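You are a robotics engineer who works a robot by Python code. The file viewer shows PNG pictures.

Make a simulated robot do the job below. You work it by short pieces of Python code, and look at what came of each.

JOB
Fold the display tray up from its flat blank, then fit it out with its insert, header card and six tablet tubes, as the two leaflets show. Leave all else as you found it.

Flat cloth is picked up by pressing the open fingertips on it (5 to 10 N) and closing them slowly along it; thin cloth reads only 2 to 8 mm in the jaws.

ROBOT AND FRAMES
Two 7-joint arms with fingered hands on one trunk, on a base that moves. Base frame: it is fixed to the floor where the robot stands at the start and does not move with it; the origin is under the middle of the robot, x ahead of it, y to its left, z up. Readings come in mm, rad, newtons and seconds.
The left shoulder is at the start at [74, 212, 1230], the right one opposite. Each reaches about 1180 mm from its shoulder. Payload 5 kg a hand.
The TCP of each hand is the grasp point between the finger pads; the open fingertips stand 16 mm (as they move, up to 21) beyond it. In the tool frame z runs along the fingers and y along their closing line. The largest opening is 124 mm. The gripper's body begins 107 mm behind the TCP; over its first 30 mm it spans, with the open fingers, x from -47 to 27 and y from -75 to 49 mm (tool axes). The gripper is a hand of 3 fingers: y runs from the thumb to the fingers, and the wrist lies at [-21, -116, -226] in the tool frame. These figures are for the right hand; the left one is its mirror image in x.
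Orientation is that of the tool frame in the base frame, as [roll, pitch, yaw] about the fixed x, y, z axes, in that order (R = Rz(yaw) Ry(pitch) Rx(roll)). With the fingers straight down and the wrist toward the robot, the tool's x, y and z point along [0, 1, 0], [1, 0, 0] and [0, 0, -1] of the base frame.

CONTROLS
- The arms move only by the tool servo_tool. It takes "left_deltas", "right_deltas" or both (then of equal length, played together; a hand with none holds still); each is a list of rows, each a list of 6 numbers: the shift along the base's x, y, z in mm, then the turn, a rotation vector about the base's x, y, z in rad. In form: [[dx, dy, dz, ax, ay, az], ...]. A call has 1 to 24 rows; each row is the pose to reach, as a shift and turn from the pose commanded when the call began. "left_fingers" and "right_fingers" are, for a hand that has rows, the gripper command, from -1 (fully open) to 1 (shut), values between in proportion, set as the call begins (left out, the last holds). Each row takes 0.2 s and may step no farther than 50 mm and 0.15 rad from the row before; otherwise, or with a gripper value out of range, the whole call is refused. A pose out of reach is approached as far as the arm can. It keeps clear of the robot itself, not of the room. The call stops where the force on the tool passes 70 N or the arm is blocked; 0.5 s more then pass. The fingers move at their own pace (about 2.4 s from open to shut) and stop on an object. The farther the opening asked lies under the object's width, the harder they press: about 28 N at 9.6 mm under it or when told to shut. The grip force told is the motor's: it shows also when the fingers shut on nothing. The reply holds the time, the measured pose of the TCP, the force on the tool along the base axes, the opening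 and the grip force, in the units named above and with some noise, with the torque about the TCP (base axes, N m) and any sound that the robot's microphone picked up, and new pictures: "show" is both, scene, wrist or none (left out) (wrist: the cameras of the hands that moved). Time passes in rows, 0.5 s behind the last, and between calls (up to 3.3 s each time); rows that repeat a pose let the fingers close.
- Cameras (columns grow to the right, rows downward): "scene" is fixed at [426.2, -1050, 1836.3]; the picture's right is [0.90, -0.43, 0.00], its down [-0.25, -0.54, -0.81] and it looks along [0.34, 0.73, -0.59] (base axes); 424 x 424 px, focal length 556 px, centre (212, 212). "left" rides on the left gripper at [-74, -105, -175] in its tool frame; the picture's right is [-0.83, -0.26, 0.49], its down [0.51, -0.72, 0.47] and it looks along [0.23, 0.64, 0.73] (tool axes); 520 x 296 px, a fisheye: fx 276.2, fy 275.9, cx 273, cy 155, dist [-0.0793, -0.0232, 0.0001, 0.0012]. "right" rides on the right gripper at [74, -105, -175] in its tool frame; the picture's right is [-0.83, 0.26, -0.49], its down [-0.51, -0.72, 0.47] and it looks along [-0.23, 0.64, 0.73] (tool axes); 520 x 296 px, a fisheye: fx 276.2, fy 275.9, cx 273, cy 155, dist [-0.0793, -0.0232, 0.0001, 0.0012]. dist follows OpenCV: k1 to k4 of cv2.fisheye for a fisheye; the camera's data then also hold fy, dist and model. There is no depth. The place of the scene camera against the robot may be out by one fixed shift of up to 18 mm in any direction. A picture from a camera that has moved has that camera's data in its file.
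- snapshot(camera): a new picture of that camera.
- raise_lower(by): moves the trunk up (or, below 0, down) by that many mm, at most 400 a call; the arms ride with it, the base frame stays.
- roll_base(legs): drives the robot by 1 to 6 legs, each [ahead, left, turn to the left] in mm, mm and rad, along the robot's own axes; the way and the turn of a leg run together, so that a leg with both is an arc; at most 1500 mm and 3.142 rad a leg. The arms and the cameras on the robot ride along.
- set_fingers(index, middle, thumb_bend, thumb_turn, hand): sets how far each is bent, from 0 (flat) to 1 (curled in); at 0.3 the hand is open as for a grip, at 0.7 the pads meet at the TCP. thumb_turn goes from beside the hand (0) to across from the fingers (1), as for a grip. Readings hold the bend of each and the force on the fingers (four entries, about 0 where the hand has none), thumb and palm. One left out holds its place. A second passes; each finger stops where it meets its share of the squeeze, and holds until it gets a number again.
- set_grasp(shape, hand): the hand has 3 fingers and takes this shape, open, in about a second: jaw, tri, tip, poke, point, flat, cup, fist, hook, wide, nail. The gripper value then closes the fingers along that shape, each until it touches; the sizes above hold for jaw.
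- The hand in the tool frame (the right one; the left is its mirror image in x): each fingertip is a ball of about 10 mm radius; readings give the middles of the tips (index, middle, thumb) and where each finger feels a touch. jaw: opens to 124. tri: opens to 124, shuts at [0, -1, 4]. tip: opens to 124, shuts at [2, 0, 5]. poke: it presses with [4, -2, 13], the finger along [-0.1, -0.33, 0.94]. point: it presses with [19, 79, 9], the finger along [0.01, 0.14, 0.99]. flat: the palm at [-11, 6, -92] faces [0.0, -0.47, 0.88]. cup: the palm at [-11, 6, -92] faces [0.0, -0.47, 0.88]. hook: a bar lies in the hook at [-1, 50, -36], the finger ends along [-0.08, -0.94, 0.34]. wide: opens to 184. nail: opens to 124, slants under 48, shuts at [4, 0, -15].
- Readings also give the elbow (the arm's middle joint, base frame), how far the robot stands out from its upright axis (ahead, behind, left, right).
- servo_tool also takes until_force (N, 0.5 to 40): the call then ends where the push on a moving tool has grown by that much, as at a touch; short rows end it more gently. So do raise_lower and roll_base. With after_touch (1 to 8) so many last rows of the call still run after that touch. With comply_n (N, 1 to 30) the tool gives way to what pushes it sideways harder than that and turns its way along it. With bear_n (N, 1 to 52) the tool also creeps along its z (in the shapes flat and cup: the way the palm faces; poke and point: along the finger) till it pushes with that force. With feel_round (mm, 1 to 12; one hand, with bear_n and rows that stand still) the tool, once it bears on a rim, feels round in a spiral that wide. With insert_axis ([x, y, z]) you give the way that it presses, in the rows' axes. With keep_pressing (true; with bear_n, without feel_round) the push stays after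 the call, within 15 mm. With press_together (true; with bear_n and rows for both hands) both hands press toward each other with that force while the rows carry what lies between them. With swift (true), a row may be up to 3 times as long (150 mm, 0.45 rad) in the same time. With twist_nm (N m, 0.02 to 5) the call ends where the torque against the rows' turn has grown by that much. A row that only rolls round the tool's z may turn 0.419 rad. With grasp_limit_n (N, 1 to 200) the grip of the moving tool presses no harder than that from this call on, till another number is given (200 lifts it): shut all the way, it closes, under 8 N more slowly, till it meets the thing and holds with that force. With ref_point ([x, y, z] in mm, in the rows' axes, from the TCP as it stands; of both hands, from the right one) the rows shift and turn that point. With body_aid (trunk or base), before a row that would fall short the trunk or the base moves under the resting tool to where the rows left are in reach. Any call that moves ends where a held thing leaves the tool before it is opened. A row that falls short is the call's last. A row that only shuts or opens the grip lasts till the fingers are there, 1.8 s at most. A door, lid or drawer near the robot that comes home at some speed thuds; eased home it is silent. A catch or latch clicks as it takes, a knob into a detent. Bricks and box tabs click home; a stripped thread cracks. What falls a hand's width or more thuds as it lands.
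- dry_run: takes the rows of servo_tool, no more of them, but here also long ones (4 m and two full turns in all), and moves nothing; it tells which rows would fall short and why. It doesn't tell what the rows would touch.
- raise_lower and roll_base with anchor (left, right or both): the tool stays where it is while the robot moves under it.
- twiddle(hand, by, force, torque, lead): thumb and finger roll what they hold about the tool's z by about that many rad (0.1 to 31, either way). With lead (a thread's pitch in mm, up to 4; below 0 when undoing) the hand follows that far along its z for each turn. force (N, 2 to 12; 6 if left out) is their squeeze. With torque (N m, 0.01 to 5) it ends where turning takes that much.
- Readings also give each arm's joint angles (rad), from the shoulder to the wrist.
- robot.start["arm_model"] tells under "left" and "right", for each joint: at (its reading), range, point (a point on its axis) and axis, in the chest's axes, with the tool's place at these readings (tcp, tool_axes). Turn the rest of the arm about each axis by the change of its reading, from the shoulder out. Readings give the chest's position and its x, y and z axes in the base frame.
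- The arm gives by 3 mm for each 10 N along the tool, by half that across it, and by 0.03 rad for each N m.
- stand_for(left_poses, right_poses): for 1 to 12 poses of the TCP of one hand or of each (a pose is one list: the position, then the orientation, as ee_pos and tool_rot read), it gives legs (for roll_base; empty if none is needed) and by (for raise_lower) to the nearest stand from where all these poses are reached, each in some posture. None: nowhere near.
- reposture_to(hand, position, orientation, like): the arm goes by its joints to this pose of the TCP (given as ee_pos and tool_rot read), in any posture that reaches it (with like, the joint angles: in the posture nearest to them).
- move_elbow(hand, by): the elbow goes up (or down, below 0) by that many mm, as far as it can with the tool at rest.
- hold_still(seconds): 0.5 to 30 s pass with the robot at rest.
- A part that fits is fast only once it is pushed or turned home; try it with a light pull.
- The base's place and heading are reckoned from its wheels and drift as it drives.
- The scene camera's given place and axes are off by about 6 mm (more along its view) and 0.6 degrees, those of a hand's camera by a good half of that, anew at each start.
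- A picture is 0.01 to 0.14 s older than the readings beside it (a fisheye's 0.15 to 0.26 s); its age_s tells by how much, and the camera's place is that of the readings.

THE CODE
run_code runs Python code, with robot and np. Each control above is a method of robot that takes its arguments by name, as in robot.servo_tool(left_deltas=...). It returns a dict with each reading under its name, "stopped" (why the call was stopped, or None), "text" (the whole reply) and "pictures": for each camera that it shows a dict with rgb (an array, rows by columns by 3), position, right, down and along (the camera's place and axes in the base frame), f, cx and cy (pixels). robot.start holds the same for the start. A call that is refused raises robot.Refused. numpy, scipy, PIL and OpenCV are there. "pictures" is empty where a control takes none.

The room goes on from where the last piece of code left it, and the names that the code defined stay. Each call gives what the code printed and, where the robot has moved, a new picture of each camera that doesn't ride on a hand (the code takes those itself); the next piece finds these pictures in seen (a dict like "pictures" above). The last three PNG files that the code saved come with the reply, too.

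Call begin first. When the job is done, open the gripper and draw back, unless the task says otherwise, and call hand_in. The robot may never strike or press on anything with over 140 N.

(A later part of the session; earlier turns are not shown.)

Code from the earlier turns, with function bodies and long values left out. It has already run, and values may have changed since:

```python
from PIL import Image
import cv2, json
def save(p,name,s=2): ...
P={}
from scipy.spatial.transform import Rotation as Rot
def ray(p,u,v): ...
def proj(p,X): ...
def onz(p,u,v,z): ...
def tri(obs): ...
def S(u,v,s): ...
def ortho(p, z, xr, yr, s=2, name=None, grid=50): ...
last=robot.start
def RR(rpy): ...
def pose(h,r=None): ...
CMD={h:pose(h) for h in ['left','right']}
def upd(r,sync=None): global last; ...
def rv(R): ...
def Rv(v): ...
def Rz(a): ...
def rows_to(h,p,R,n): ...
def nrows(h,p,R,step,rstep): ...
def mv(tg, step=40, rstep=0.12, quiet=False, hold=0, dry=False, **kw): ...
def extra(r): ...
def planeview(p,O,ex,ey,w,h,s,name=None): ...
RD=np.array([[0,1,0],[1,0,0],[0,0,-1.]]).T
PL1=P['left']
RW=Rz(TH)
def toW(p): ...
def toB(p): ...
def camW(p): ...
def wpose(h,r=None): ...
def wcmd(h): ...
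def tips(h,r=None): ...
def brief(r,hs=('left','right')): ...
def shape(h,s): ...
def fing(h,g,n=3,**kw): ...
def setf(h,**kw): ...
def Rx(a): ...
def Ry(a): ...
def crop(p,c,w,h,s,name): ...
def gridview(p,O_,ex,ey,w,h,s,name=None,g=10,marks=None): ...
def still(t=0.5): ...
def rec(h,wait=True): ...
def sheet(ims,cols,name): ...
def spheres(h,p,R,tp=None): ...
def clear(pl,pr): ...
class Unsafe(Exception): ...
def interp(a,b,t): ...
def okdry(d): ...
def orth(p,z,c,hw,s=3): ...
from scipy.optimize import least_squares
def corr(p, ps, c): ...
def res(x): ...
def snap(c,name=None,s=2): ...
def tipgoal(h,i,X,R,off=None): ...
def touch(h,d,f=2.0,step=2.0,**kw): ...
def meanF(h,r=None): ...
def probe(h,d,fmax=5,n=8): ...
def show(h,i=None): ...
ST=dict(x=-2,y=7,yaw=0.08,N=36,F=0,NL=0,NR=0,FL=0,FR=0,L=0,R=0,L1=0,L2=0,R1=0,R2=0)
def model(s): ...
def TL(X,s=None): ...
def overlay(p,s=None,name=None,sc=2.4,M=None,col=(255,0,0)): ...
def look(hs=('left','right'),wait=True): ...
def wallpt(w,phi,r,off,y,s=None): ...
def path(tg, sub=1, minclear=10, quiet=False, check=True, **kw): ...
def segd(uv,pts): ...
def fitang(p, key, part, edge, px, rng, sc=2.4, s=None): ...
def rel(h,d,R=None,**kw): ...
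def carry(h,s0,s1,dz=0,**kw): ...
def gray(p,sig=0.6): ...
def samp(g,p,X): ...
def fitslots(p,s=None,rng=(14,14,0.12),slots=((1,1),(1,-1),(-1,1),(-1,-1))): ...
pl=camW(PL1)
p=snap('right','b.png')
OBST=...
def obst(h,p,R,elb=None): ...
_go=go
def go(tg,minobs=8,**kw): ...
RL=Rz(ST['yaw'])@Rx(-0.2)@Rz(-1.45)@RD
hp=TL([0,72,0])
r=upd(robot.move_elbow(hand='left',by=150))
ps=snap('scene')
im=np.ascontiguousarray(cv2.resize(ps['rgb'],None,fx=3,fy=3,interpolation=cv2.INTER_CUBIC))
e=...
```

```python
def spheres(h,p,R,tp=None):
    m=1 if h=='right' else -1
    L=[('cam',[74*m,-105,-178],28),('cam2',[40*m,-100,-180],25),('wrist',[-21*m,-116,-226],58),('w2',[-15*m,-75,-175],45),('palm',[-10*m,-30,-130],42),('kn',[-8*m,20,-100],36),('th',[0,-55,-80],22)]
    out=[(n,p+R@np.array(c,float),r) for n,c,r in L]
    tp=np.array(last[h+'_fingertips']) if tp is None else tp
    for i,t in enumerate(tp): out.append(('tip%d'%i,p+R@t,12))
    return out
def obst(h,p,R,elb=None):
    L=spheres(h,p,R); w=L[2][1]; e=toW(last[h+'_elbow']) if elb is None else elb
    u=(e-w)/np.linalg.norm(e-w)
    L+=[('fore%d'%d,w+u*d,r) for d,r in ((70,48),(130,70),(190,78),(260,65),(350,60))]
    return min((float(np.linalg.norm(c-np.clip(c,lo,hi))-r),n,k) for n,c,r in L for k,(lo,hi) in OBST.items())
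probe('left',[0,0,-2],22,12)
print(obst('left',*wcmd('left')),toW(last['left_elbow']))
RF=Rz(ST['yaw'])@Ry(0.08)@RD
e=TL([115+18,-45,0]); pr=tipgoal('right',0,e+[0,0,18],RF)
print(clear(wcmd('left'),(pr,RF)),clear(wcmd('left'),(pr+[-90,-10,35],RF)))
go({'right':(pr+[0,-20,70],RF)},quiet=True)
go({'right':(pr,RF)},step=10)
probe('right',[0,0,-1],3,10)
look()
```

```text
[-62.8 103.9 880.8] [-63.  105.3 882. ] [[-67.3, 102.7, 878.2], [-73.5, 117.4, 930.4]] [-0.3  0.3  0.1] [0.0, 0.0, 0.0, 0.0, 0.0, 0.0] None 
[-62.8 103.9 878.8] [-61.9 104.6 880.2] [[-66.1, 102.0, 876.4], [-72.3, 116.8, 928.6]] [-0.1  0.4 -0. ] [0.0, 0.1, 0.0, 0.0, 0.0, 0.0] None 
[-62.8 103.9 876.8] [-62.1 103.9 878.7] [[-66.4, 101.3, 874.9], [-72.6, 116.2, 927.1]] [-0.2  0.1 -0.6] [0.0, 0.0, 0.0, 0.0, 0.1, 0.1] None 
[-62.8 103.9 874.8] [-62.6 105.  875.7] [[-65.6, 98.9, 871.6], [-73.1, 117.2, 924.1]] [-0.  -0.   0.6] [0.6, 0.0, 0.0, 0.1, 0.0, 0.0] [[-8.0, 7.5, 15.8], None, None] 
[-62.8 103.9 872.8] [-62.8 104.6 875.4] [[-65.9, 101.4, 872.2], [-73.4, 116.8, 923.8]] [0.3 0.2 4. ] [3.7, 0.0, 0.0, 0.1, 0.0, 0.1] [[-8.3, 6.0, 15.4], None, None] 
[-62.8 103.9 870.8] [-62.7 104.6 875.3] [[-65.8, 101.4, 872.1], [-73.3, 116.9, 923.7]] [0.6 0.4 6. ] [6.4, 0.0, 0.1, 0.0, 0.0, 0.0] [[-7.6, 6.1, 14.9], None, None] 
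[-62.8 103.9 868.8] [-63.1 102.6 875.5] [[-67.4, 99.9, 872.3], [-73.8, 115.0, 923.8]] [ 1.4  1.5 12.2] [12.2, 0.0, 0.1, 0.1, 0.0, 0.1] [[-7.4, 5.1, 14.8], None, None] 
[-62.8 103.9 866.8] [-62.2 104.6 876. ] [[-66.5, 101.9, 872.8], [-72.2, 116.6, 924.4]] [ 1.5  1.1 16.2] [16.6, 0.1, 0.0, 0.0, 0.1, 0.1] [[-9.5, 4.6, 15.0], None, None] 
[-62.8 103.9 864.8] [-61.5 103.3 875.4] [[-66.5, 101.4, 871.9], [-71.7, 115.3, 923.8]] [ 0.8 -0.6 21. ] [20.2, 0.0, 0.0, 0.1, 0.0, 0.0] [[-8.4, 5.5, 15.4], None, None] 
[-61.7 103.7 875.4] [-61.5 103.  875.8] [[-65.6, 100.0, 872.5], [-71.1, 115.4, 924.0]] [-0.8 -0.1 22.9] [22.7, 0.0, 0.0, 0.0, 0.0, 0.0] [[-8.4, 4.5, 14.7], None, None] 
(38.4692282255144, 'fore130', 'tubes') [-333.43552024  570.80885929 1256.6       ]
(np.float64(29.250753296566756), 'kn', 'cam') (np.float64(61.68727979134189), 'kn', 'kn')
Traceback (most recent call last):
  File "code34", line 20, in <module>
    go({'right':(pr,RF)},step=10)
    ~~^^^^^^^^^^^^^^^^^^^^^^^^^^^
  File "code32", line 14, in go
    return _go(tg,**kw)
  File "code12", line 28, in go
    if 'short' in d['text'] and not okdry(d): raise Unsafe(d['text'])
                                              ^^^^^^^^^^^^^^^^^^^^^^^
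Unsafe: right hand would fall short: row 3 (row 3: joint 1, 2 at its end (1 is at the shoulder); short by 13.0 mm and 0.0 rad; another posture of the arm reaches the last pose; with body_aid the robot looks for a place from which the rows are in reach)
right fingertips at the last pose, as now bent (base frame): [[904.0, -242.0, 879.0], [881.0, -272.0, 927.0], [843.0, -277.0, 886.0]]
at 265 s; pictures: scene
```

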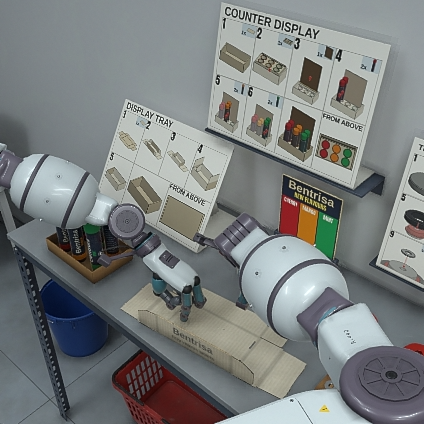

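```python
CMD['left']=(toB([-62.8,103.9,862.8]),RW@RL)
def mv(tg,step=40,rstep=0.12,quiet=False,hold=0,**kw):
    tg={h:(np.array(CMD[h][0] if v[0] is None else v[0],float),CMD[h][1] if v[1] is None else v[1]) for h,v in tg.items()}
    n=max(nrows(h,p,R,step,rstep) for h,(p,R) in tg.items())
    while True:
        m=min(n,24-hold); a={}
        for h,(p,R) in tg.items():
            rows=rows_to(h,p,R,n)[:m]
            if m==n: rows+= [rows[-1]]*hold
            a[h+'_deltas']=rows
        r=robot.servo_tool(**a,**kw); upd(r)
        for h in tg:
            c0=CMD[h]; d=np.array(a[h+'_deltas'][-1]); CMD[h]=(c0[0]+d[:3],Rv(d[3:])@c0[1])
            pm,Rm=pose(h)
            if r['stopped'] and "row's line" in r['stopped'] and np.linalg.norm(d[:3])>0.1:
                t=np.clip((pm-c0[0])@d[:3]/(d[:3]@d[:3]),0,1); CMD[h]=(c0[0]+t*d[:3],Rv(t*d[3:])@c0[1])
            elif r['stopped'] or np.linalg.norm(pm-CMD[h][0])>30 or 'bear_n' in kw or 'comply_n' in kw: CMD[h]=(pm,Rm); print('  (resync %s)'%h)
        n-=m
        if n<=0 or r['stopped']: break
    if not quiet: brief(r,list(tg))
    ex=extra(r)
    if ex: print('  >>',ex)
    return r
def arm(h): print(h,last[h+'_joint angles'],toW(last[h+'_elbow']).round(0),obst(h,*wcmd(h)))
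arm('right')
r=upd(robot.move_elbow(hand='right',by=-220)); arm('right'); print(extra(r)); brief(r)
```

```text
right [-0.939, 2.546, 1.328, 1.791, 1.091, -1.14, 1.22] [-252. -439. 1256.] (144.91946975464614, 'kn', 'shelf')
right [-1.154, 2.527, 1.614, 1.792, 0.986, -1.309, 1.114] [-254. -447. 1174.] (144.91946975464614, 'kn', 'shelf')
right hand out of reach, approached as far as the arm can: row 1
t=266.6 stop=None
 l p=[-62.1, 103.1, 871.6] F=[1.8, -3.0, 15.3] T=[0.07, 0.15, 0.06] w=0.1 g=0.1 ff=[15.3, 0.0, 0.0, 0.1, 0.0, 0.0] tips=[[-72.6, 113.6, 870.9], [-51.8, 121.7, 926.5], [-72.6, 116.6, 919.5]]
 r p=[43.1, -21.2, 940.0] F=[0.4, -0.5, 0.7] T=[0.02, 0.01, 0.02] w=51.9 g=0.1 ff=[0.0, 0.1, 0.1, 0.0, 0.0, 0.0] tips=[[77.4, -14.3, 949.0], [44.9, -33.9, 997.9], [8.1, -23.2, 955.7]]
at 267 s; pictures: scene
```

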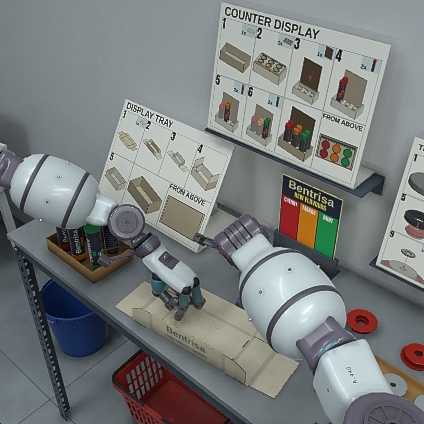

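```python
print(last['left_fingertips'],last['left_bend'])
CMD['right']=pose('right')
rel('left',[0,0,25],step=4); rel('left',[0,30,70],step=15,quiet=True)
go({'right':([0,-120,1020],None)},quiet=True)
go({'right':([-40,-300,1130],RD)},quiet=True); arm('right')
AM=robot.start['arm_model']
def fk(h,q,r=None):
    r=r or last; m=AM[h]; T=np.eye(4); pts=[]
    for i in range(7):
        a=np.array(m['axis'][i]); c=np.array(m['point'][i]); pts.append(T[:3,:3]@c+T[:3,3])
        Ti=np.eye(4); Ti[:3,:3]=Rv(a/np.linalg.norm(a)*(q[i]-m['at'][i])); Ti[:3,3]=c-Ti[:3,:3]@c; T=T@Ti
    C=np.array(r['chest axes']).T; c0=np.array(r['chest position'])
    p=T[:3,:3]@np.array(m['tcp'])+T[:3,3]; R=T[:3,:3]@np.array(m['tool_axes']).T
    return toW(C@p+c0),RW.T@C@R,toW(C@pts[3]+c0)
def ik(h,p,R,q0,ez=None):
    lo,hi=np.array(AM[h]['range']).T
    def f(q):
        a,B,e=fk(h,q); return np.r_[a-p,200*rv(B@R.T),2*(q-q0),[0 if ez is None else 0.1*(e[2]-ez)]]
    o=least_squares(f,np.clip(q0,lo+.01,hi-.01),bounds=(lo,hi)); a,B,e=fk(h,o.x)
    return o.x.round(2),e.round(0),round(np.linalg.norm(a-p),1)
print(fk('right',last['right_joint angles'])[0],wpose('right')[0])
q0=np.array([1.6,1.0,-1.0,2.0,1.2,-1.4,0.8])
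for ez in (1100,1200,1300):
    print(ez,ik('right',*wcmd('right'),q0,ez),ik('right',pr,RF,q0,ez-50))
still(); a=fitslots(snap('left')); print(a, last['left_fingertips'])
```

```text
[[-7.5, -12.7, -1.6], [13.0, -4.3, -57.3], [-8.2, -6.0, -49.9]] [0.75, 0.93, 1.0, 1.0]
t=268.5 stop=None
 l p=[-61.9, 104.2, 888.8] F=[0.6, 0.6, 0.5] T=[0.02, 0.04, 0.0] w=0.1 g=0.1 ff=[0.0, 0.1, 0.1, 0.0, 0.0, 0.1] tips=[[-66.2, 101.0, 885.8], [-51.7, 122.7, 943.8], [-72.5, 115.8, 938.0]]
right [-0.656, 1.951, 1.428, 2.04, 1.319, -1.279, 0.892] [-468. -628. 1286.] (154.47672509993703, 'tip2', 'jig')
[ -38.42307037 -302.20398114 1130.29316315] [ -39.07573455 -302.78941027 1131.4       ]
1100 (array([ 1.59,  0.99, -0.59,  2.05,  1.06, -1.73,  0.72]), array([-402., -588., 1101.]), np.float64(0.0)) (array([ 1.68,  0.55, -1.26,  1.76,  0.77, -1.41,  1.  ]), array([-267., -420., 1050.]), np.float64(0.0))
1200 (array([ 1.97,  1.15, -1.09,  2.05,  1.21, -1.5 ,  0.83]), array([-439., -624., 1199.]), np.float64(0.0)) (array([ 1.94,  0.58, -1.61,  1.76,  0.91, -1.23,  1.17]), array([-247., -432., 1149.]), np.float64(0.0))
1300 (array([ 2.54,  1.18, -1.77,  2.05,  1.32, -1.27,  0.91]), array([-468., -630., 1295.]), np.float64(0.0)) (array([ 2.21,  0.53, -1.95,  1.76,  1.04, -1.02,  1.32]), array([-235., -414., 1247.]), np.float64(0.0))
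(array([-65.604,  43.994,   0.118]), array([0.45, 0.25, 0.46, 0.31])) [[-4.9, 1.4, 3.5], [13.0, -4.3, -57.3], [-8.7, -4.0, -50.8]]
at 275 s; pictures: scene
```

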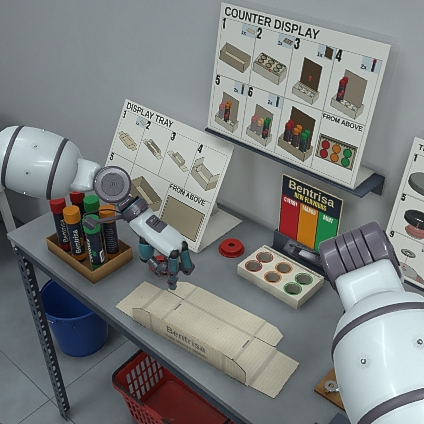

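```python
ST.update(x=-65.6,y=42,yaw=0.118)
go({'right':([-70,-330,1180],RD)},quiet=True)
qa=np.array(last['right_joint angles']); qb,e,err=ik('right',*wcmd('right'),q0,1180); print(qa,qb,e,err)
for t in np.linspace(0,1,9):
    a,B,e=fk('right',qa+(qb-qa)*t); print(a.round(0),e.round(0),round(np.linalg.norm(rv(B@RD.T)),2),obst('right',a,B,e))
```

```text
[-0.59   1.887  1.48   2.051  1.405 -1.361  0.813] [ 1.83  1.16 -0.8   2.06  1.25 -1.65  0.75] [-449. -628. 1180.] 0.0
[ -69. -331. 1180.] [-499. -643. 1289.] 0.01 (197.5272223440443, 'tip2', 'jig')
[ -91. -409. 1196.] [-554. -658. 1297.] 0.13 (212.22244201941612, 'tip0', 'jig')
[-118. -471. 1196.] [-600. -670. 1280.] 0.24 (211.5966367484325, 'tip0', 'jig')
[-139. -507. 1182.] [-627. -676. 1245.] 0.31 (196.9779122232811, 'tip0', 'jig')
[-145. -514. 1160.] [-629. -678. 1202.] 0.33 (175.05740760125556, 'tip0', 'jig')
[-134. -493. 1143.] [-605. -674. 1165.] 0.31 (156.4234086689322, 'tip0', 'jig')
[-113. -448. 1138.] [-561. -664. 1144.] 0.25 (151.76003540174844, 'tip0', 'jig')
[ -90. -390. 1151.] [-505. -648. 1147.] 0.14 (166.34341845852933, 'tip0', 'jig')
[ -71. -331. 1178.] [-449. -628. 1180.] 0.01 (195.5552494446736, 'tip2', 'jig')
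at 276 s; pictures: scene
```

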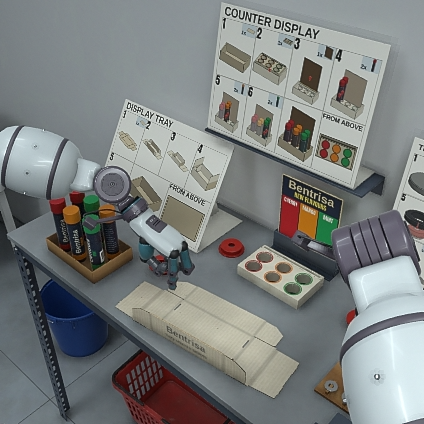

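```python
def repost(h,p,R,like):
    r=upd(robot.reposture_to(hand=h,position=toB(p).tolist(),orientation=Rot.from_matrix(RW@R).as_euler('xyz').tolist(),like=list(map(float,like))),[h]); arm(h); print(extra(r)); return r
repost('right',*wcmd('right'),qb)
shape('left','jaw'); fing('left',1.0,8,grasp_limit_n=12); print(last['left_fingertips'])
RL=Rz(ST['yaw'])@Rz(-1.45)@RD
hp=TL([-3,74,0])
go({'left':(hp+[0,0,90],RL)},quiet=True)
go({'left':(hp+[0,0,22],RL)},step=12,quiet=True); arm('left')
probe('left',[0,0,-2],22,12)
arm('left'); print(last['left_fingertips'])
print(fitslots(snap('left'))); overlay(P['left'],name='a.png');
```

```text
right [0.066, 2.021, 0.691, 2.051, 1.553, -1.086, 0.845] [-542. -619. 1398.] (196.63596147332223, 'tip2', 'jig')

[[-7.4, 69.3, 4.4], [15.1, 4.7, 4.5], [-1.3, -15.1, 3.2]]
left [2.374, 0.834, -2.162, 1.922, 1.99, -0.564, -0.555] [-324.  560. 1285.] (76.5587398840934, 'fore130', 'tubes')
[-77.3 115.1 881. ] [-78.4 114.7 882.6] [[-86.1, 106.9, 879.1], [-83.0, 126.4, 880.6]] [-0.2 -0.1 -0.2] [0.0, 0.1, 0.1, 0.0, 0.0, 0.1] None 
[-77.3 115.1 879. ] [-77.7 114.  879.8] [[-83.7, 107.6, 874.7], [-78.6, 122.5, 876.2]] [-0.1 -0.  -0. ] [0.0, 0.1, 0.0, 0.0, 0.0, 0.1] None 
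[-77.3 115.1 877. ] [-76.3 114.4 879.3] [[-82.4, 108.0, 874.2], [-77.2, 123.0, 875.7]] [-0.2  0.  -0.1] [0.0, 0.1, 0.1, 0.0, 0.1, 0.0] None 
[-77.3 115.1 875. ] [-76.3 114.3 878.9] [[-82.3, 107.9, 873.8], [-77.1, 122.8, 875.3]] [0.1 0.3 3. ] [0.0, 0.1, 0.0, 0.0, 0.0, 0.0] None 
[-77.3 115.1 873. ] [-76.2 114.3 878.8] [[-82.2, 107.8, 873.7], [-77.0, 122.8, 875.2]] [-0.7  0.3  7.4] [0.0, 0.1, 0.0, 0.0, 0.1, 0.0] None 
[-77.3 115.1 871. ] [-76.1 114.2 878.7] [[-82.1, 107.8, 873.6], [-77.0, 122.8, 875.1]] [-1.4  0.9 12.6] [0.0, 0.1, 0.0, 0.0, 16.7, 0.1] [None, None, [-4.4, -6.0, 9.8]] 
[-77.3 115.1 869. ] [-76.3 114.2 878.7] [[-82.3, 107.8, 873.6], [-77.2, 122.7, 875.1]] [ 1.1  1.6 16.4] [0.0, 0.0, 0.1, 0.0, 18.9, 0.1] [None, None, [-3.2, -7.2, 10.2]] 
[-77.3 115.1 867. ] [-76.3 114.1 878.7] [[-82.4, 107.7, 873.6], [-77.2, 122.7, 875.1]] [ 1.2  1.5 20.1] [15.3, 0.0, 0.1, 0.0, 21.4, 0.0] [[-9.4, 3.1, 9.6], None, [-2.8, -7.1, 11.3]] 
[-77.3 115.1 865. ] [-75.4 116.  878.2] [[-81.4, 109.5, 873.1], [-76.1, 122.4, 874.9]] [-0.4  1.1 24.6] [17.4, 0.0, 0.0, 0.0, 23.7, 0.0] [[-8.7, 2.6, 8.9], None, [-3.3, -7.9, 10.4]] 
left [2.354, 0.834, -2.155, 1.913, 1.981, -0.56, -0.557] [-323.  556. 1279.] (62.81903709045213, 'fore130', 'tubes')
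[[-7.4, 4.8, 5.1], [15.7, 3.6, 2.8], [0.8, -6.4, 3.3]]
(array([-65.987,  43.892,   0.122]), array([0.23, 0.27, 0.51, 0.41]))
at 306 s; pictures: scene, a.png
```

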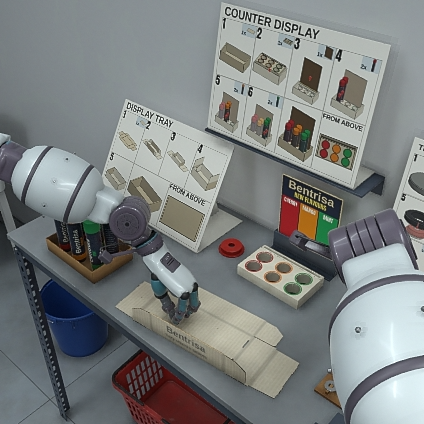

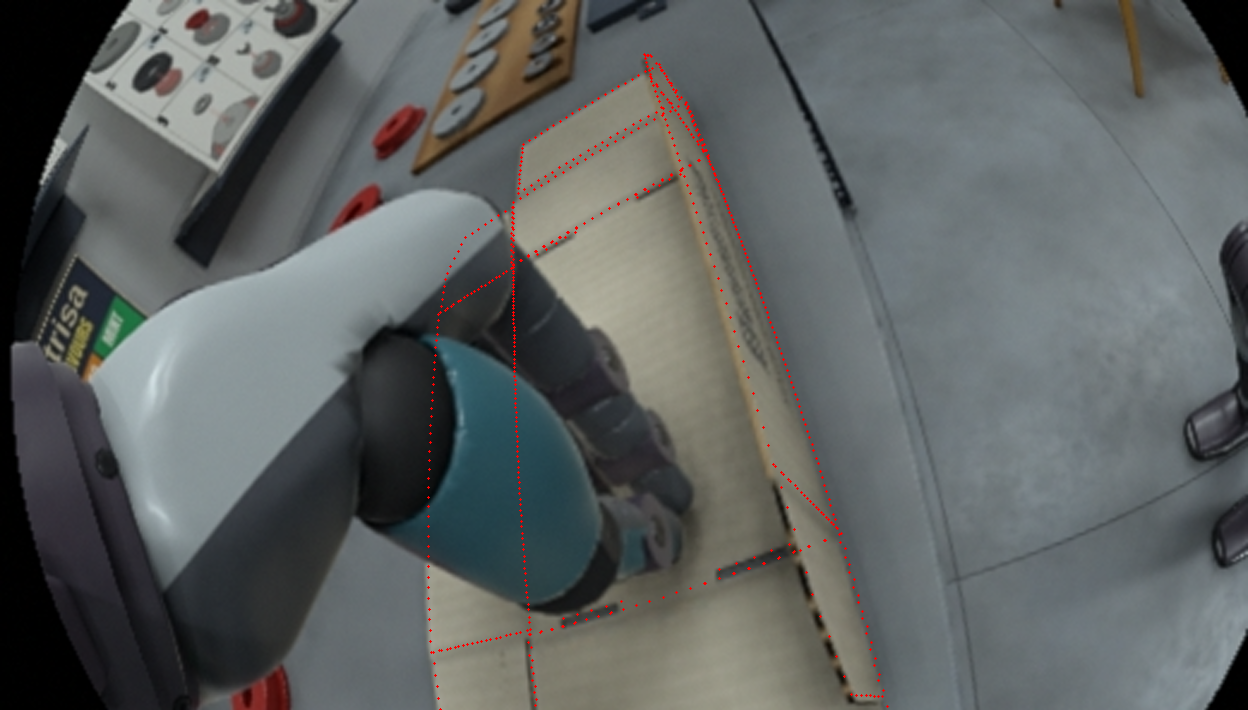

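```python
qa=np.array(last['right_joint angles'])
for t in np.linspace(0,1,5):
    a,B,e=fk('right',qa+(qb-qa)*t); print(a.round(0),e.round(0),round(np.linalg.norm(rv(B@RD.T)),2),obst('right',a,B,e))
try:
    repost('right',np.array([-70,-330,1180.]),RD,qb)
except robot.Refused as ex: print('refused',ex)
brief(last)
```

```text
[ -73. -331. 1181.] [-541. -620. 1402.] 0.0 (198.3937069270213, 'tip2', 'jig')
[-118. -462. 1187.] [-631. -662. 1330.] 0.22 (202.59418882149862, 'tip0', 'jig')
[-135. -491. 1153.] [-637. -678. 1229.] 0.3 (167.62996864492848, 'tip0', 'jig')
[-108. -432. 1139.] [-562. -666. 1163.] 0.22 (152.43659654427978, 'tip0', 'jig')
[ -74. -331. 1176.] [-452. -628. 1177.] 0.01 (193.40896690563065, 'tip2', 'jig')
right [1.885, 1.166, -0.846, 2.049, 1.267, -1.634, 0.759] [-447. -629. 1184.] (197.48062686713098, 'tip2', 'jig')

t=313.2 stop=None
 l p=[-75.6, 114.5, 877.1] F=[2.6, 0.9, 23.3] T=[0.09, 0.16, 0.04] w=0.2 g=12.0 ff=[19.7, 0.0, 0.0, 0.1, 23.1, 0.0] tips=[[-81.7, 108.0, 872.0], [-59.6, 115.9, 873.8], [-76.4, 120.9, 873.8]]
 r p=[-69.3, -330.8, 1180.3] F=[-0.2, -0.3, 0.0] T=[0.01, -0.0, -0.01] w=51.9 g=0.2 ff=[0.0, 0.0, 0.0, 0.1, 0.0, 0.0] tips=[[-35.2, -328.5, 1192.0], [-73.6, -344.0, 1238.0], [-105.4, -328.3, 1193.3]]
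at 313 s; pictures: scene
```

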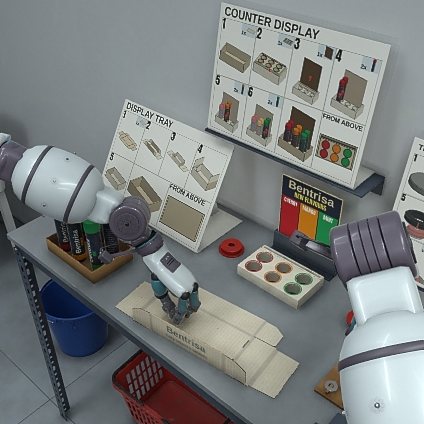

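```python
ST.update(x=-66,y=42.5,yaw=0.121)
RF=Rz(ST['yaw'])@Ry(0.08)@RD
e=TL([115+18,-45,0]); pr=tipgoal('right',0,e+[0,0,18],RF)
go({'right':(pr+[-20,-90,130],RF)},quiet=True); arm('right')
go({'right':(pr+[0,-10,60],RF)},quiet=True); arm('right')
go({'right':(pr,RF)},step=10); arm('right')
probe('right',[0,0,-1],3,10); print(last['right_fingertips'])
look(); print(fitslots(P['right']))
```

```text
right [1.773, 0.688, -1.101, 1.906, 0.946, -1.574, 0.923] [-287. -480. 1099.] (133.34221835627602, 'fore260', 'jig')
right [1.716, 0.534, -1.178, 1.796, 0.813, -1.524, 0.981] [-258. -414. 1063.] (93.29128919118415, 'fore350', 'jig')
t=319.6 stop=None
 r p=[36.4, 8.6, 869.3] F=[0.6, 0.9, 0.8] T=[-0.02, -0.03, 0.04] w=51.9 g=0.0 ff=[0.0, 0.0, 0.0, 0.0, 0.0, 0.0] tips=[[70.7, 15.5, 878.2], [38.5, -4.0, 927.2], [1.4, 6.5, 885.2]]
right [1.655, 0.518, -1.222, 1.768, 0.742, -1.456, 1.002] [-266. -407. 1031.] (79.1231944749978, 'fore350', 'jig')
[ 37.1   7.2 869.1] [ 37.4   9.2 868.4] [[71.7, 16.2, 877.3], [2.4, 7.2, 884.2]] [-0.2 -0.2  0.4] [0.0, 0.0, 0.1, 0.0, 0.0, 0.0] None 
[ 37.1   7.2 868.1] [ 37.1   8.  867.2] [[71.5, 15.0, 876.1], [2.2, 6.0, 883.0]] [-0.  -0.3  0.1] [0.0, 0.0, 0.1, 0.1, 0.0, 0.0] None 
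[ 37.1   7.2 867.1] [ 37.1   7.5 865.8] [[71.5, 14.4, 874.7], [2.2, 5.5, 881.6]] [0.2 0.  0.2] [0.0, 0.1, 0.0, 0.1, 0.1, 0.0] None 
[ 37.1   7.2 866.1] [ 38.1   8.1 866.4] [[72.4, 15.0, 875.3], [3.1, 6.1, 882.2]] [-0.1 -0.5 -0.1] [0.0, 0.0, 0.0, 0.0, 0.1, 0.0] None 
[ 37.1   7.2 865.1] [ 37.1   7.5 865.6] [[71.5, 14.4, 874.5], [2.2, 5.5, 881.4]] [-0.5 -0.1 -0.3] [0.0, 0.0, 0.0, 0.1, 0.0, 0.0] None 
[ 37.1   7.2 864.1] [ 36.2   7.6 863.7] [[70.5, 14.5, 872.6], [1.2, 5.5, 879.5]] [-0.1 -0.1 -0.3] [0.1, 0.0, 0.0, 0.1, 0.1, 0.0] None 
[ 37.1   7.2 863.1] [ 35.8   7.4 864.4] [[70.1, 14.3, 873.3], [0.8, 5.4, 880.2]] [ 0.1 -0.1  0.4] [0.0, 0.1, 0.0, 0.0, 0.0, 0.0] None 
[ 37.1   7.2 862.1] [ 36.8   7.2 862.4] [[72.8, 15.8, 871.7], [1.8, 5.2, 878.2]] [-0.2 -0.2  0.8] [0.7, 0.1, 0.0, 0.0, 0.1, 0.0] [[7.4, 32.8, -1.0], None, None] 
[ 37.1   7.2 861.1] [ 37.3   6.4 861.4] [[71.8, 14.1, 870.7], [2.3, 4.2, 877.1]] [-0.2 -0.   1.8] [2.5, 0.0, 0.1, 0.1, 0.0, 0.0] [[6.7, 32.4, -1.5], None, None] 
[ 37.1   7.2 860.1] [ 37.2   6.6 861.6] [[72.4, 13.2, 870.1], [2.1, 4.6, 877.2]] [ 0.7 -0.5  3.6] [4.0, 0.0, 0.1, 0.1, 0.1, 0.1] [[7.0, 32.3, -0.6], None, None] 
[[2.1, 35.0, -11.1], [-13.1, -4.2, -57.7], [2.3, -36.1, -13.0]]
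(array([-67.296,  37.678,   0.158]), array([-0.01,  0.09, -0.02,  0.  ]))
at 330 s; pictures: scene, left.png, right.png
```

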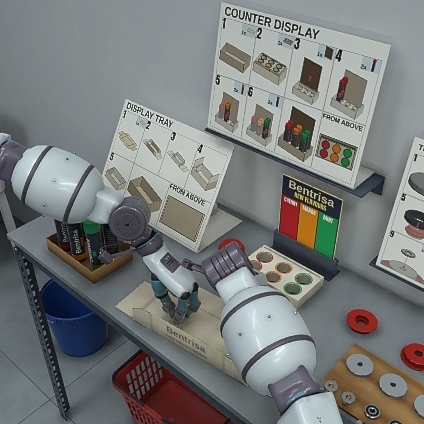

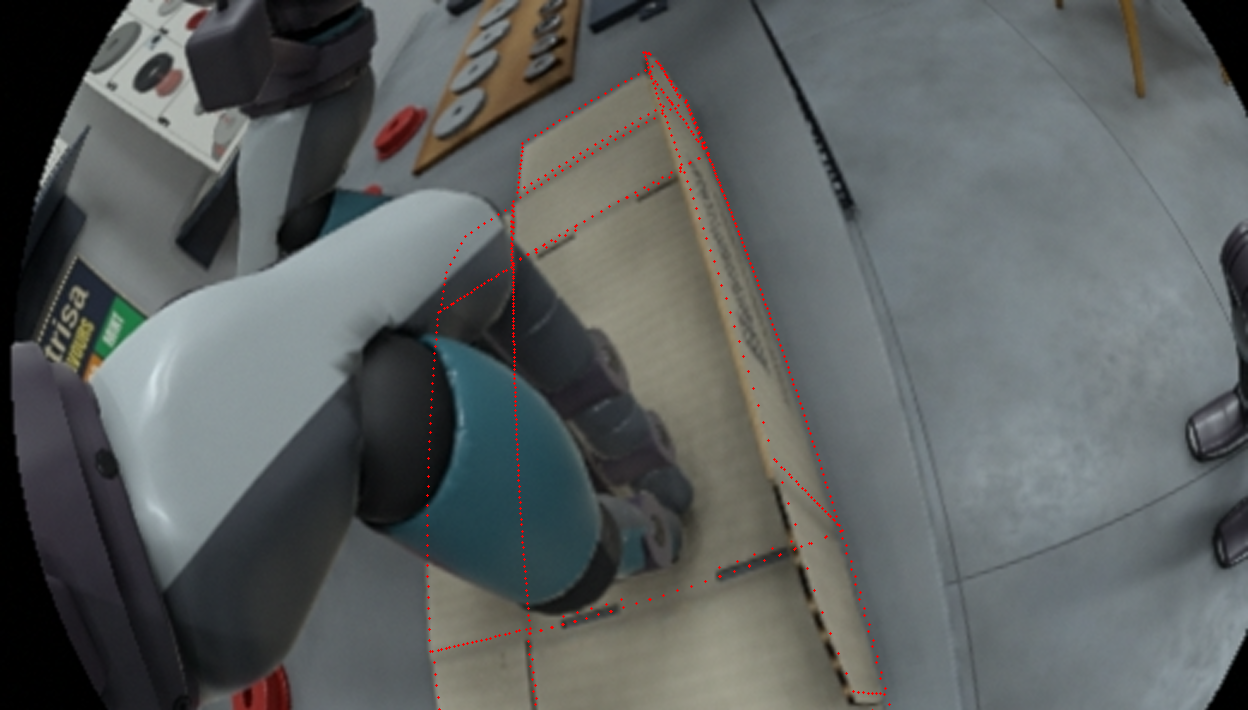

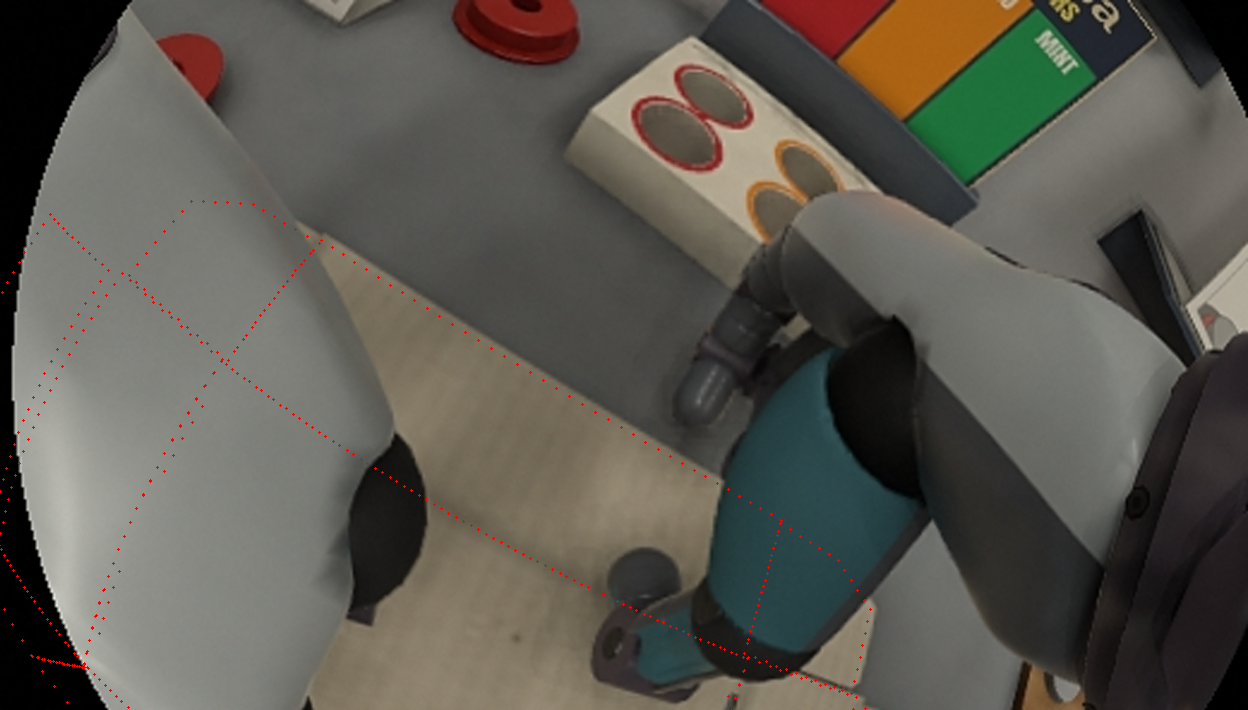

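```python
ax=Rz(ST['yaw'])@np.array([1.,0,0])
rel('right',-8*ax,step=2)
probe('right',-1.5*ax,6,10); print(last['right_fingertips']); brief(last,['left'])
look(['right'])
```

```text
t=331.6 stop=None
 r p=[28.8, 6.0, 862.0] F=[1.6, 1.1, 3.5] T=[0.05, -0.13, -0.02] w=51.2 g=0.0 ff=[4.1, 0.1, 0.1, 0.0, 0.1, 0.0] tips=[[65.1, 13.1, 871.4], [30.3, -6.6, 919.9], [-6.3, 4.0, 877.5]]
[ 27.7   6.  860.1] [ 28.6   6.5 861.4] [[63.7, 14.2, 871.5], [-6.4, 4.4, 877.0]] [1.7 0.  4. ] [4.0, 0.1, 0.1, 0.1, 0.0, 0.0] [[7.0, 30.6, -1.1], None, None] 
[ 26.2   5.9 860.1] [ 26.3   6.2 861.7] [[61.4, 13.8, 871.8], [-8.7, 4.1, 877.3]] [1.  0.1 5.1] [5.5, 0.1, 0.0, 0.0, 0.0, 0.0] [[7.6, 32.1, -1.3], None, None] 
[ 24.7   5.7 860.1] [ 24.3   6.1 862.4] [[60.0, 12.6, 872.1], [-10.8, 4.1, 878.0]] [2.3 0.5 4.9] [5.0, 0.0, 0.1, 0.0, 0.0, 0.1] [[6.1, 33.1, 0.0], None, None] 
[ 23.2   5.5 860.1] [ 24.4   5.6 861.8] [[62.1, 12.5, 871.2], [-10.6, 3.4, 877.8]] [4.  1.1 4.6] [7.6, 0.0, 0.0, 0.0, 0.0, 0.0] [[2.0, 32.9, -0.3], None, None] 
[ 21.7   5.3 860.1] [ 23.7   6.1 862. ] [[59.8, 13.0, 870.2], [-11.1, 3.6, 877.1]] [6.8 0.5 6.1] [10.6, 0.0, 0.0, 0.0, 0.1, 0.0] [[1.0, 32.0, -1.5], None, None] 
[[2.3, 36.0, -10.8], [-13.1, -4.2, -57.7], [1.8, -35.9, -12.6]]
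t=337.1 stop=None
 l p=[-76.1, 114.4, 877.0] F=[0.7, 0.3, 23.8] T=[0.04, 0.2, -0.02] w=0.2 g=12.5 ff=[19.6, 0.0, 0.0, 0.0, 24.2, 0.1] tips=[[-82.2, 107.9, 872.0], [-60.1, 115.7, 873.7], [-76.9, 120.7, 873.7]]
at 338 s; pictures: scene, right.png
```

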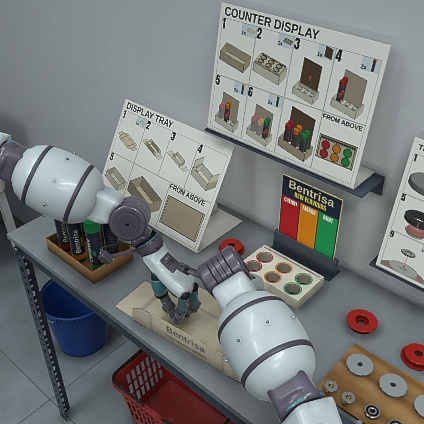

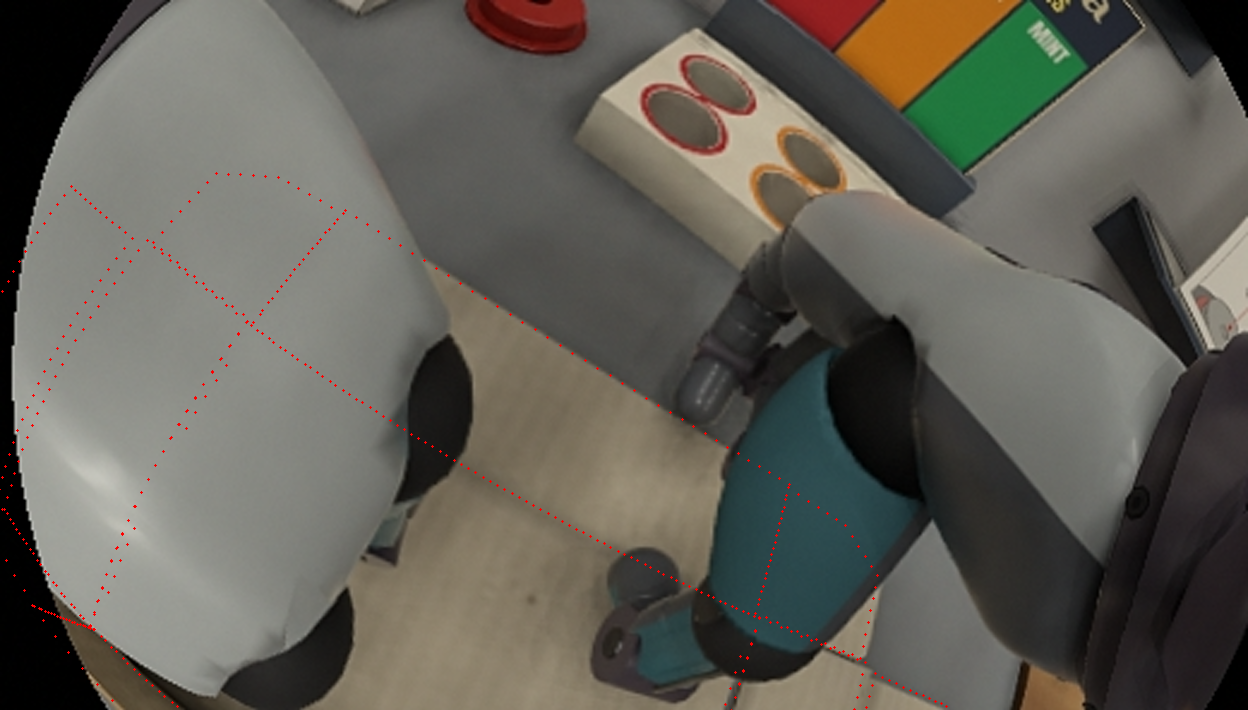

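```python
probe('right',-1.0*ax,9,3)
p0,R0=wcmd('right')
for ph in [0,4,8,13,18,24,30]:
    a=np.radians(ph)
    go({'right':(p0-ax*56*(1-np.cos(a))+[0,0,56*np.sin(a)+2.0],None)},quiet=True,step=3); still(); print(ph,end=' '); show('right',0)
    if last['right_finger forces'][0]<0.4: break
look(['right'])
```

```text
[ 20.7   5.2 860.1] [ 24.    5.7 861.6] [[60.6, 12.4, 870.5], [-10.8, 3.2, 876.8]] [ 7.3 -0.6  5.4] [10.8, 0.0, 0.0, 0.1, 0.0, 0.0] [[1.3, 32.2, -1.5], None, None] 
[ 19.7   5.1 860.1] [ 21.7   5.7 861.2] [[57.8, 12.7, 870.7], [-13.1, 3.2, 876.4]] [ 7.9 -1.2  4.3] [9.4, 0.1, 0.0, 0.0, 0.0, 0.0] [[-1.5, 31.4, -2.1], None, None] 
[ 18.7   5.  860.1] [ 21.4   5.5 861.5] [[57.8, 11.5, 871.1], [-13.4, 3.0, 876.7]] [ 7.8 -1.1  4. ] [9.2, 0.1, 0.1, 0.1, 0.0, 0.0] [[-0.1, 31.8, -2.6], None, None] 
0 [ 18.7   5.  862.1] [57.4, 11.3, 871.1] [ 6.8 -1.7  0.9] [6.9, 0.1, 0.0, 0.1, 0.0, 0.0] [[-4.6, 30.8, -2.8], None, None] 
4 [ 18.6   4.9 866. ] [56.0, 11.3, 874.8] [ 6.4 -1.7 -0.3] [6.5, 0.1, 0.1, 0.0, 0.1, 0.0] [[-2.7, 31.4, -2.1], None, None] 
8 [ 18.2   4.9 869.9] [54.3, 11.8, 878.1] [ 6.4 -1.7 -0.6] [6.3, 0.0, 0.1, 0.1, 0.1, 0.0] [[-1.0, 31.7, -2.2], None, None] 
13 [ 17.3   4.8 874.7] [54.0, 10.9, 881.4] [ 6.5 -1.7 -0.2] [6.5, 0.0, 0.0, 0.0, 0.0, 0.1] [[-0.7, 30.7, -1.7], None, None] 
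18 [ 16.    4.6 879.4] [49.8, 12.2, 887.7] [ 0.3 -0.1 -0. ] [0.0, 0.1, 0.0, 0.0, 0.0, 0.0] None
at 347 s; pictures: scene, right.png
```

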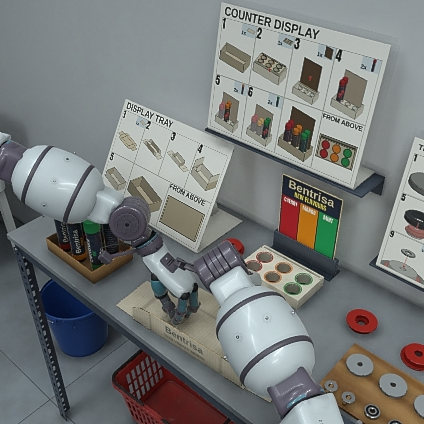

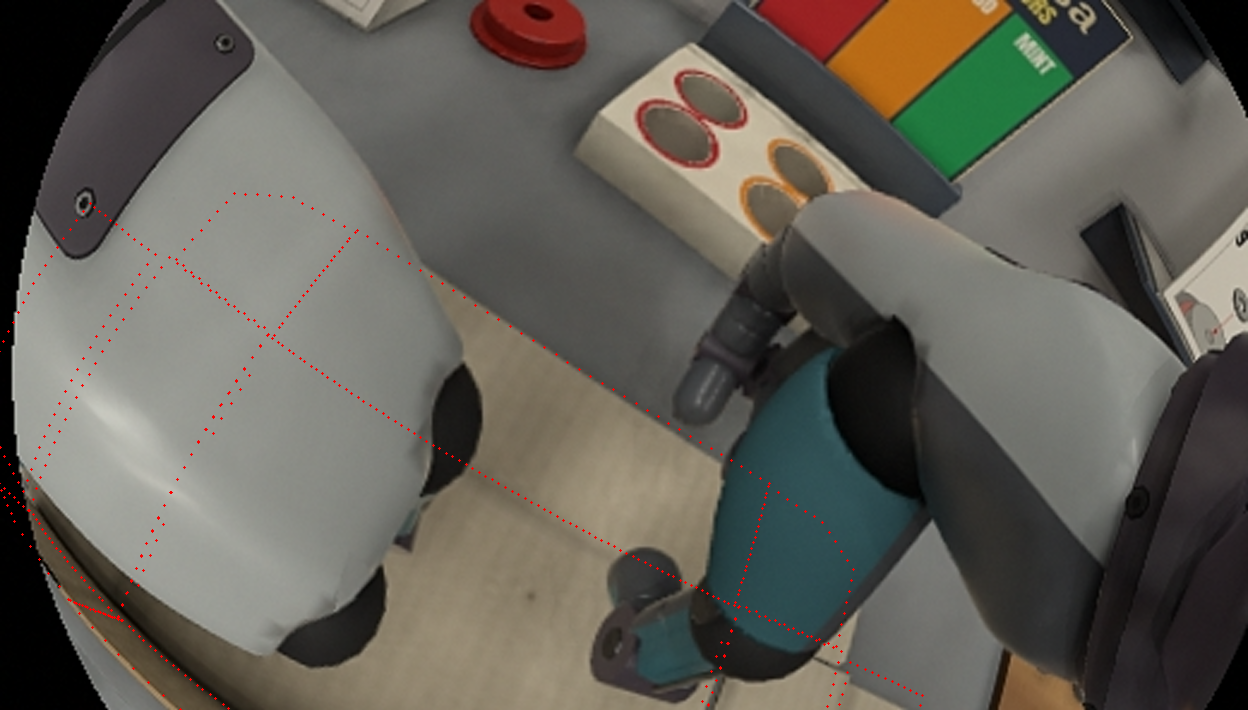

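```python
a=fitslots(snap('left'),rng=(7,6,0.06)); print(a); ST.update(x=a[0][0],y=a[0][1]-1.5,yaw=a[0][2])
ax=Rz(ST['yaw'])@np.array([1.,0,0])
RF=Rz(ST['yaw']+0.3)@Ry(0.08)@RD
e=TL([115+14,-35,0]); pr=tipgoal('right',0,e+[0,0,26],RF)
go({'right':(pr,RF)},step=6,quiet=True)
go({'right':(pr+[0,0,-13],RF)},step=3,quiet=True)
probe('right',[0,0,-1],4,10)
probe('right',-1.5*ax,7.5,12); print(last['right_fingertips'])
```

```text
(array([-69.784,  44.436,   0.079]), array([0.03, 0.23, 0.51, 0.42]))
[ 28.3   2.7 863.9] [ 28.    2.5 862.5] [[62.2, 17.2, 872.1], [-5.0, -8.8, 877.9]] [-0.3  0.1  0.2] [0.0, 0.0, 0.1, 0.0, 0.1, 0.1] None 
[ 28.3   2.7 862.9] [ 27.6   4.  862.8] [[61.9, 18.8, 872.4], [-5.3, -7.3, 878.2]] [ 0.1  0.1 -0.1] [0.0, 0.1, 0.1, 0.0, 0.0, 0.1] None 
[ 28.3   2.7 861.9] [ 26.9   2.4 862. ] [[59.8, 18.4, 871.1], [-6.1, -8.9, 877.3]] [0.5 0.4 1.7] [1.9, 0.1, 0.1, 0.1, 0.0, 0.1] [[6.8, 32.2, -1.5], None, None] 
[ 28.3   2.7 860.9] [ 27.    2.3 861.7] [[59.9, 18.4, 870.8], [-6.0, -9.0, 877.0]] [0.5 0.5 3. ] [2.8, 0.0, 0.0, 0.0, 0.0, 0.0] [[7.0, 31.9, -1.2], None, None] 
[ 28.3   2.7 859.9] [ 27.4   5.5 860.5] [[59.2, 22.8, 870.2], [-5.6, -5.9, 875.7]] [ 1.  -0.   4.8] [4.2, 0.0, 0.1, 0.1, 0.1, 0.1] [[7.7, 32.7, -1.2], None, None] 
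[ 26.8   2.6 859.9] [ 25.4   3.1 861.6] [[59.3, 18.6, 870.3], [-7.7, -8.2, 876.7]] [ 1.5 -0.1  5. ] [5.5, 0.0, 0.0, 0.0, 0.0, 0.0] [[6.3, 31.7, -1.4], None, None] 
[ 25.3   2.5 859.9] [ 25.3   4.2 861.3] [[57.7, 19.8, 871.1], [-7.8, -7.1, 876.4]] [ 2.1 -0.5  5.6] [5.5, 0.0, 0.0, 0.0, 0.0, 0.0] [[6.7, 32.7, -1.3], None, None] 
[ 23.8   2.4 859.9] [ 24.6   4.7 861.1] [[56.6, 20.1, 870.6], [-8.5, -6.5, 876.3]] [ 1.6 -0.   5.8] [5.2, 0.0, 0.0, 0.0, 0.1, 0.1] [[6.8, 32.0, -1.2], None, None] 
[ 22.3   2.2 859.9] [ 22.3   3.7 862.1] [[56.0, 19.3, 870.8], [-10.8, -7.6, 877.3]] [1.3 0.1 4.8] [4.2, 0.0, 0.0, 0.0, 0.0, 0.0] [[7.7, 32.5, -1.1], None, None] 
[ 20.8   2.1 859.9] [ 20.9   5.1 861.2] [[54.5, 20.8, 869.9], [-12.2, -6.1, 876.4]] [ 2.7 -0.5  4.9] [5.3, 0.0, 0.1, 0.1, 0.1, 0.0] [[7.0, 33.1, -0.9], None, None] 
[ 19.3   2.  859.9] [ 21.3   4.1 862.5] [[56.2, 20.2, 870.7], [-11.8, -7.2, 877.6]] [4.3 0.6 5.4] [7.9, 0.0, 0.0, 0.0, 0.0, 0.0] [[7.2, 32.6, 0.1], None, None] 
[ 17.8   1.9 859.9] [ 20.6   3.9 862.1] [[55.3, 19.7, 871.7], [-12.6, -7.3, 877.2]] [ 6.6 -0.2  5.2] [10.8, 0.0, 0.1, 0.0, 0.0, 0.0] [[7.5, 33.8, -0.4], None, None] 
[ 16.3   1.8 859.9] [ 19.4   1.4 862.2] [[52.2, 16.4, 870.9], [-13.8, -9.7, 877.3]] [ 9.2 -0.1  4.9] [12.9, 0.1, 0.0, 0.0, 0.0, 0.0] [[6.7, 32.9, -1.2], None, None] 
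[[1.8, 35.3, -11.2], [-13.1, -4.2, -57.7], [1.8, -35.9, -12.6]]
at 363 s; pictures: scene
```

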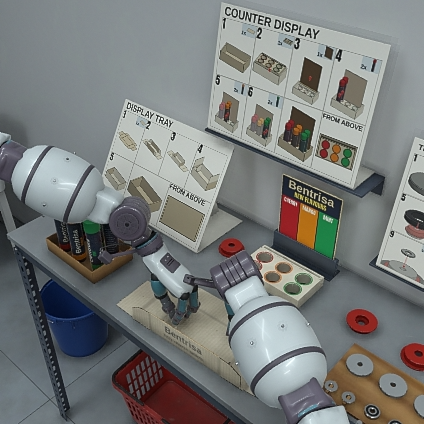

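```python
probe('right',[0,0,-1],10,3)
probe('right',-1.0*ax,13,3); print(last['right_fingertips'])
print(fitslots(snap('left'),rng=(7,6,0.06)))
p=snap('right'); crop(p,proj(p,tips('right')[0]),80,60,12,'a.png')
```

```text
[ 16.3   1.8 858.9] [ 19.2   1.1 861.6] [[51.2, 15.8, 870.7], [-14.0, -10.0, 876.7]] [10.3 -1.7  4.6] [13.3, 0.0, 0.1, 0.0, 0.0, 0.1] [[7.2, 31.9, -1.0], None, None] 
[ 16.3   1.8 857.9] [ 19.6   1.9 861. ] [[52.1, 17.3, 871.2], [-13.6, -9.2, 876.0]] [10.1 -1.2  5.8] [13.6, 0.0, 0.0, 0.0, 0.0, 0.0] [[6.8, 31.7, -1.1], None, None] 
[ 16.3   1.8 856.9] [ 20.3   2.  861. ] [[52.7, 17.5, 871.2], [-12.9, -9.1, 876.0]] [ 8.8 -2.6  7.5] [15.1, 0.1, 0.0, 0.0, 0.0, 0.0] [[6.6, 30.9, -1.2], None, None] 
[ 15.3   1.7 856.9] [ 17.5   1.4 860.7] [[51.0, 16.7, 870.5], [-15.7, -9.7, 875.7]] [ 9.  -3.4  8.1] [15.2, 0.0, 0.0, 0.1, 0.0, 0.0] [[7.1, 32.1, -0.1], None, None] 
[ 14.4   1.6 856.9] [ 17.9   1.  861.7] [[51.9, 15.8, 870.2], [-15.3, -10.2, 876.7]] [ 9.  -3.   8.8] [16.2, 0.0, 0.1, 0.1, 0.0, 0.0] [[7.6, 33.4, -0.6], None, None] 
[ 13.4   1.5 856.9] [1.730e+01 6.000e-01 8.614e+02] [[51.5, 16.5, 871.3], [-15.9, -10.4, 876.4]] [11.3 -1.1  9. ] [16.8, 0.1, 0.1, 0.0, 0.1, 0.0] [[6.1, 33.1, -1.7], None, None] 
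[[2.3, 36.9, -12.4], [-13.1, -4.2, -57.7], [1.8, -35.9, -12.6]]
(array([-7.2203e+01,  4.4088e+01,  5.3000e-02]), array([0.  , 0.14, 0.48, 0.4 ]))
at 369 s; pictures: scene, a.png
```

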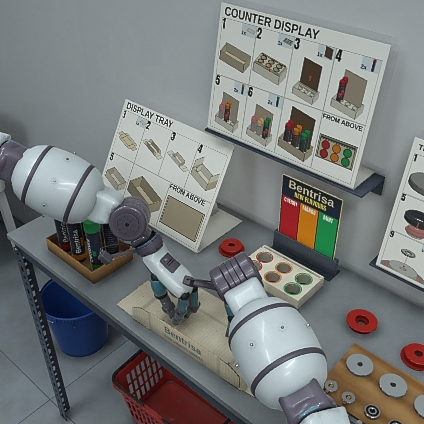

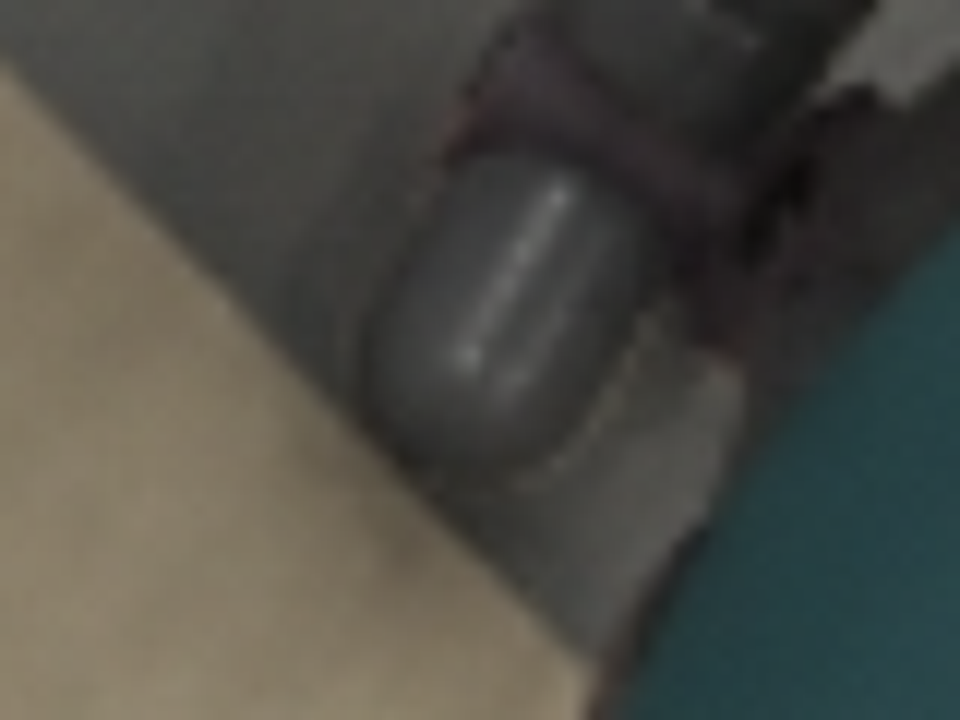

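```python
ST.update(x=-72.2,y=42.6,yaw=0.053); ax=Rz(ST['yaw'])@np.array([1.,0,0])
p0,R0=wcmd('right'); p0=p0+[0,0,4.5]+1.0*ax
W_=[(p0-ax*56*(1-np.cos(a))+[0,0,56*np.sin(a)],R0) for a in np.radians([0,4,9,15,21,27,33,39,45,50,55])]
path({'right':W_}); still(); show('right',0)
ST['F']=55; look()
```

```text
t=372.0 stop=None
 r p=[-8.9, 1.4, 907.4] F=[0.1, -0.3, -1.0] T=[-0.0, -0.01, 0.03] w=50.7 g=0.0 ff=[0.0, 0.0, 0.0, 0.0, 0.1, 0.0] tips=[[23.3, 17.8, 917.2], [-3.7, -10.6, 965.3], [-42.3, -9.5, 924.5]]
[-9.500e+00  3.000e-01  9.073e+02] [22.8, 17.6, 917.1] [-0.1 -0.2 -0.3] [0.1, 0.1, 0.0, 0.0, 0.0, 0.1] None
at 373 s; pictures: scene, left.png, right.png
```

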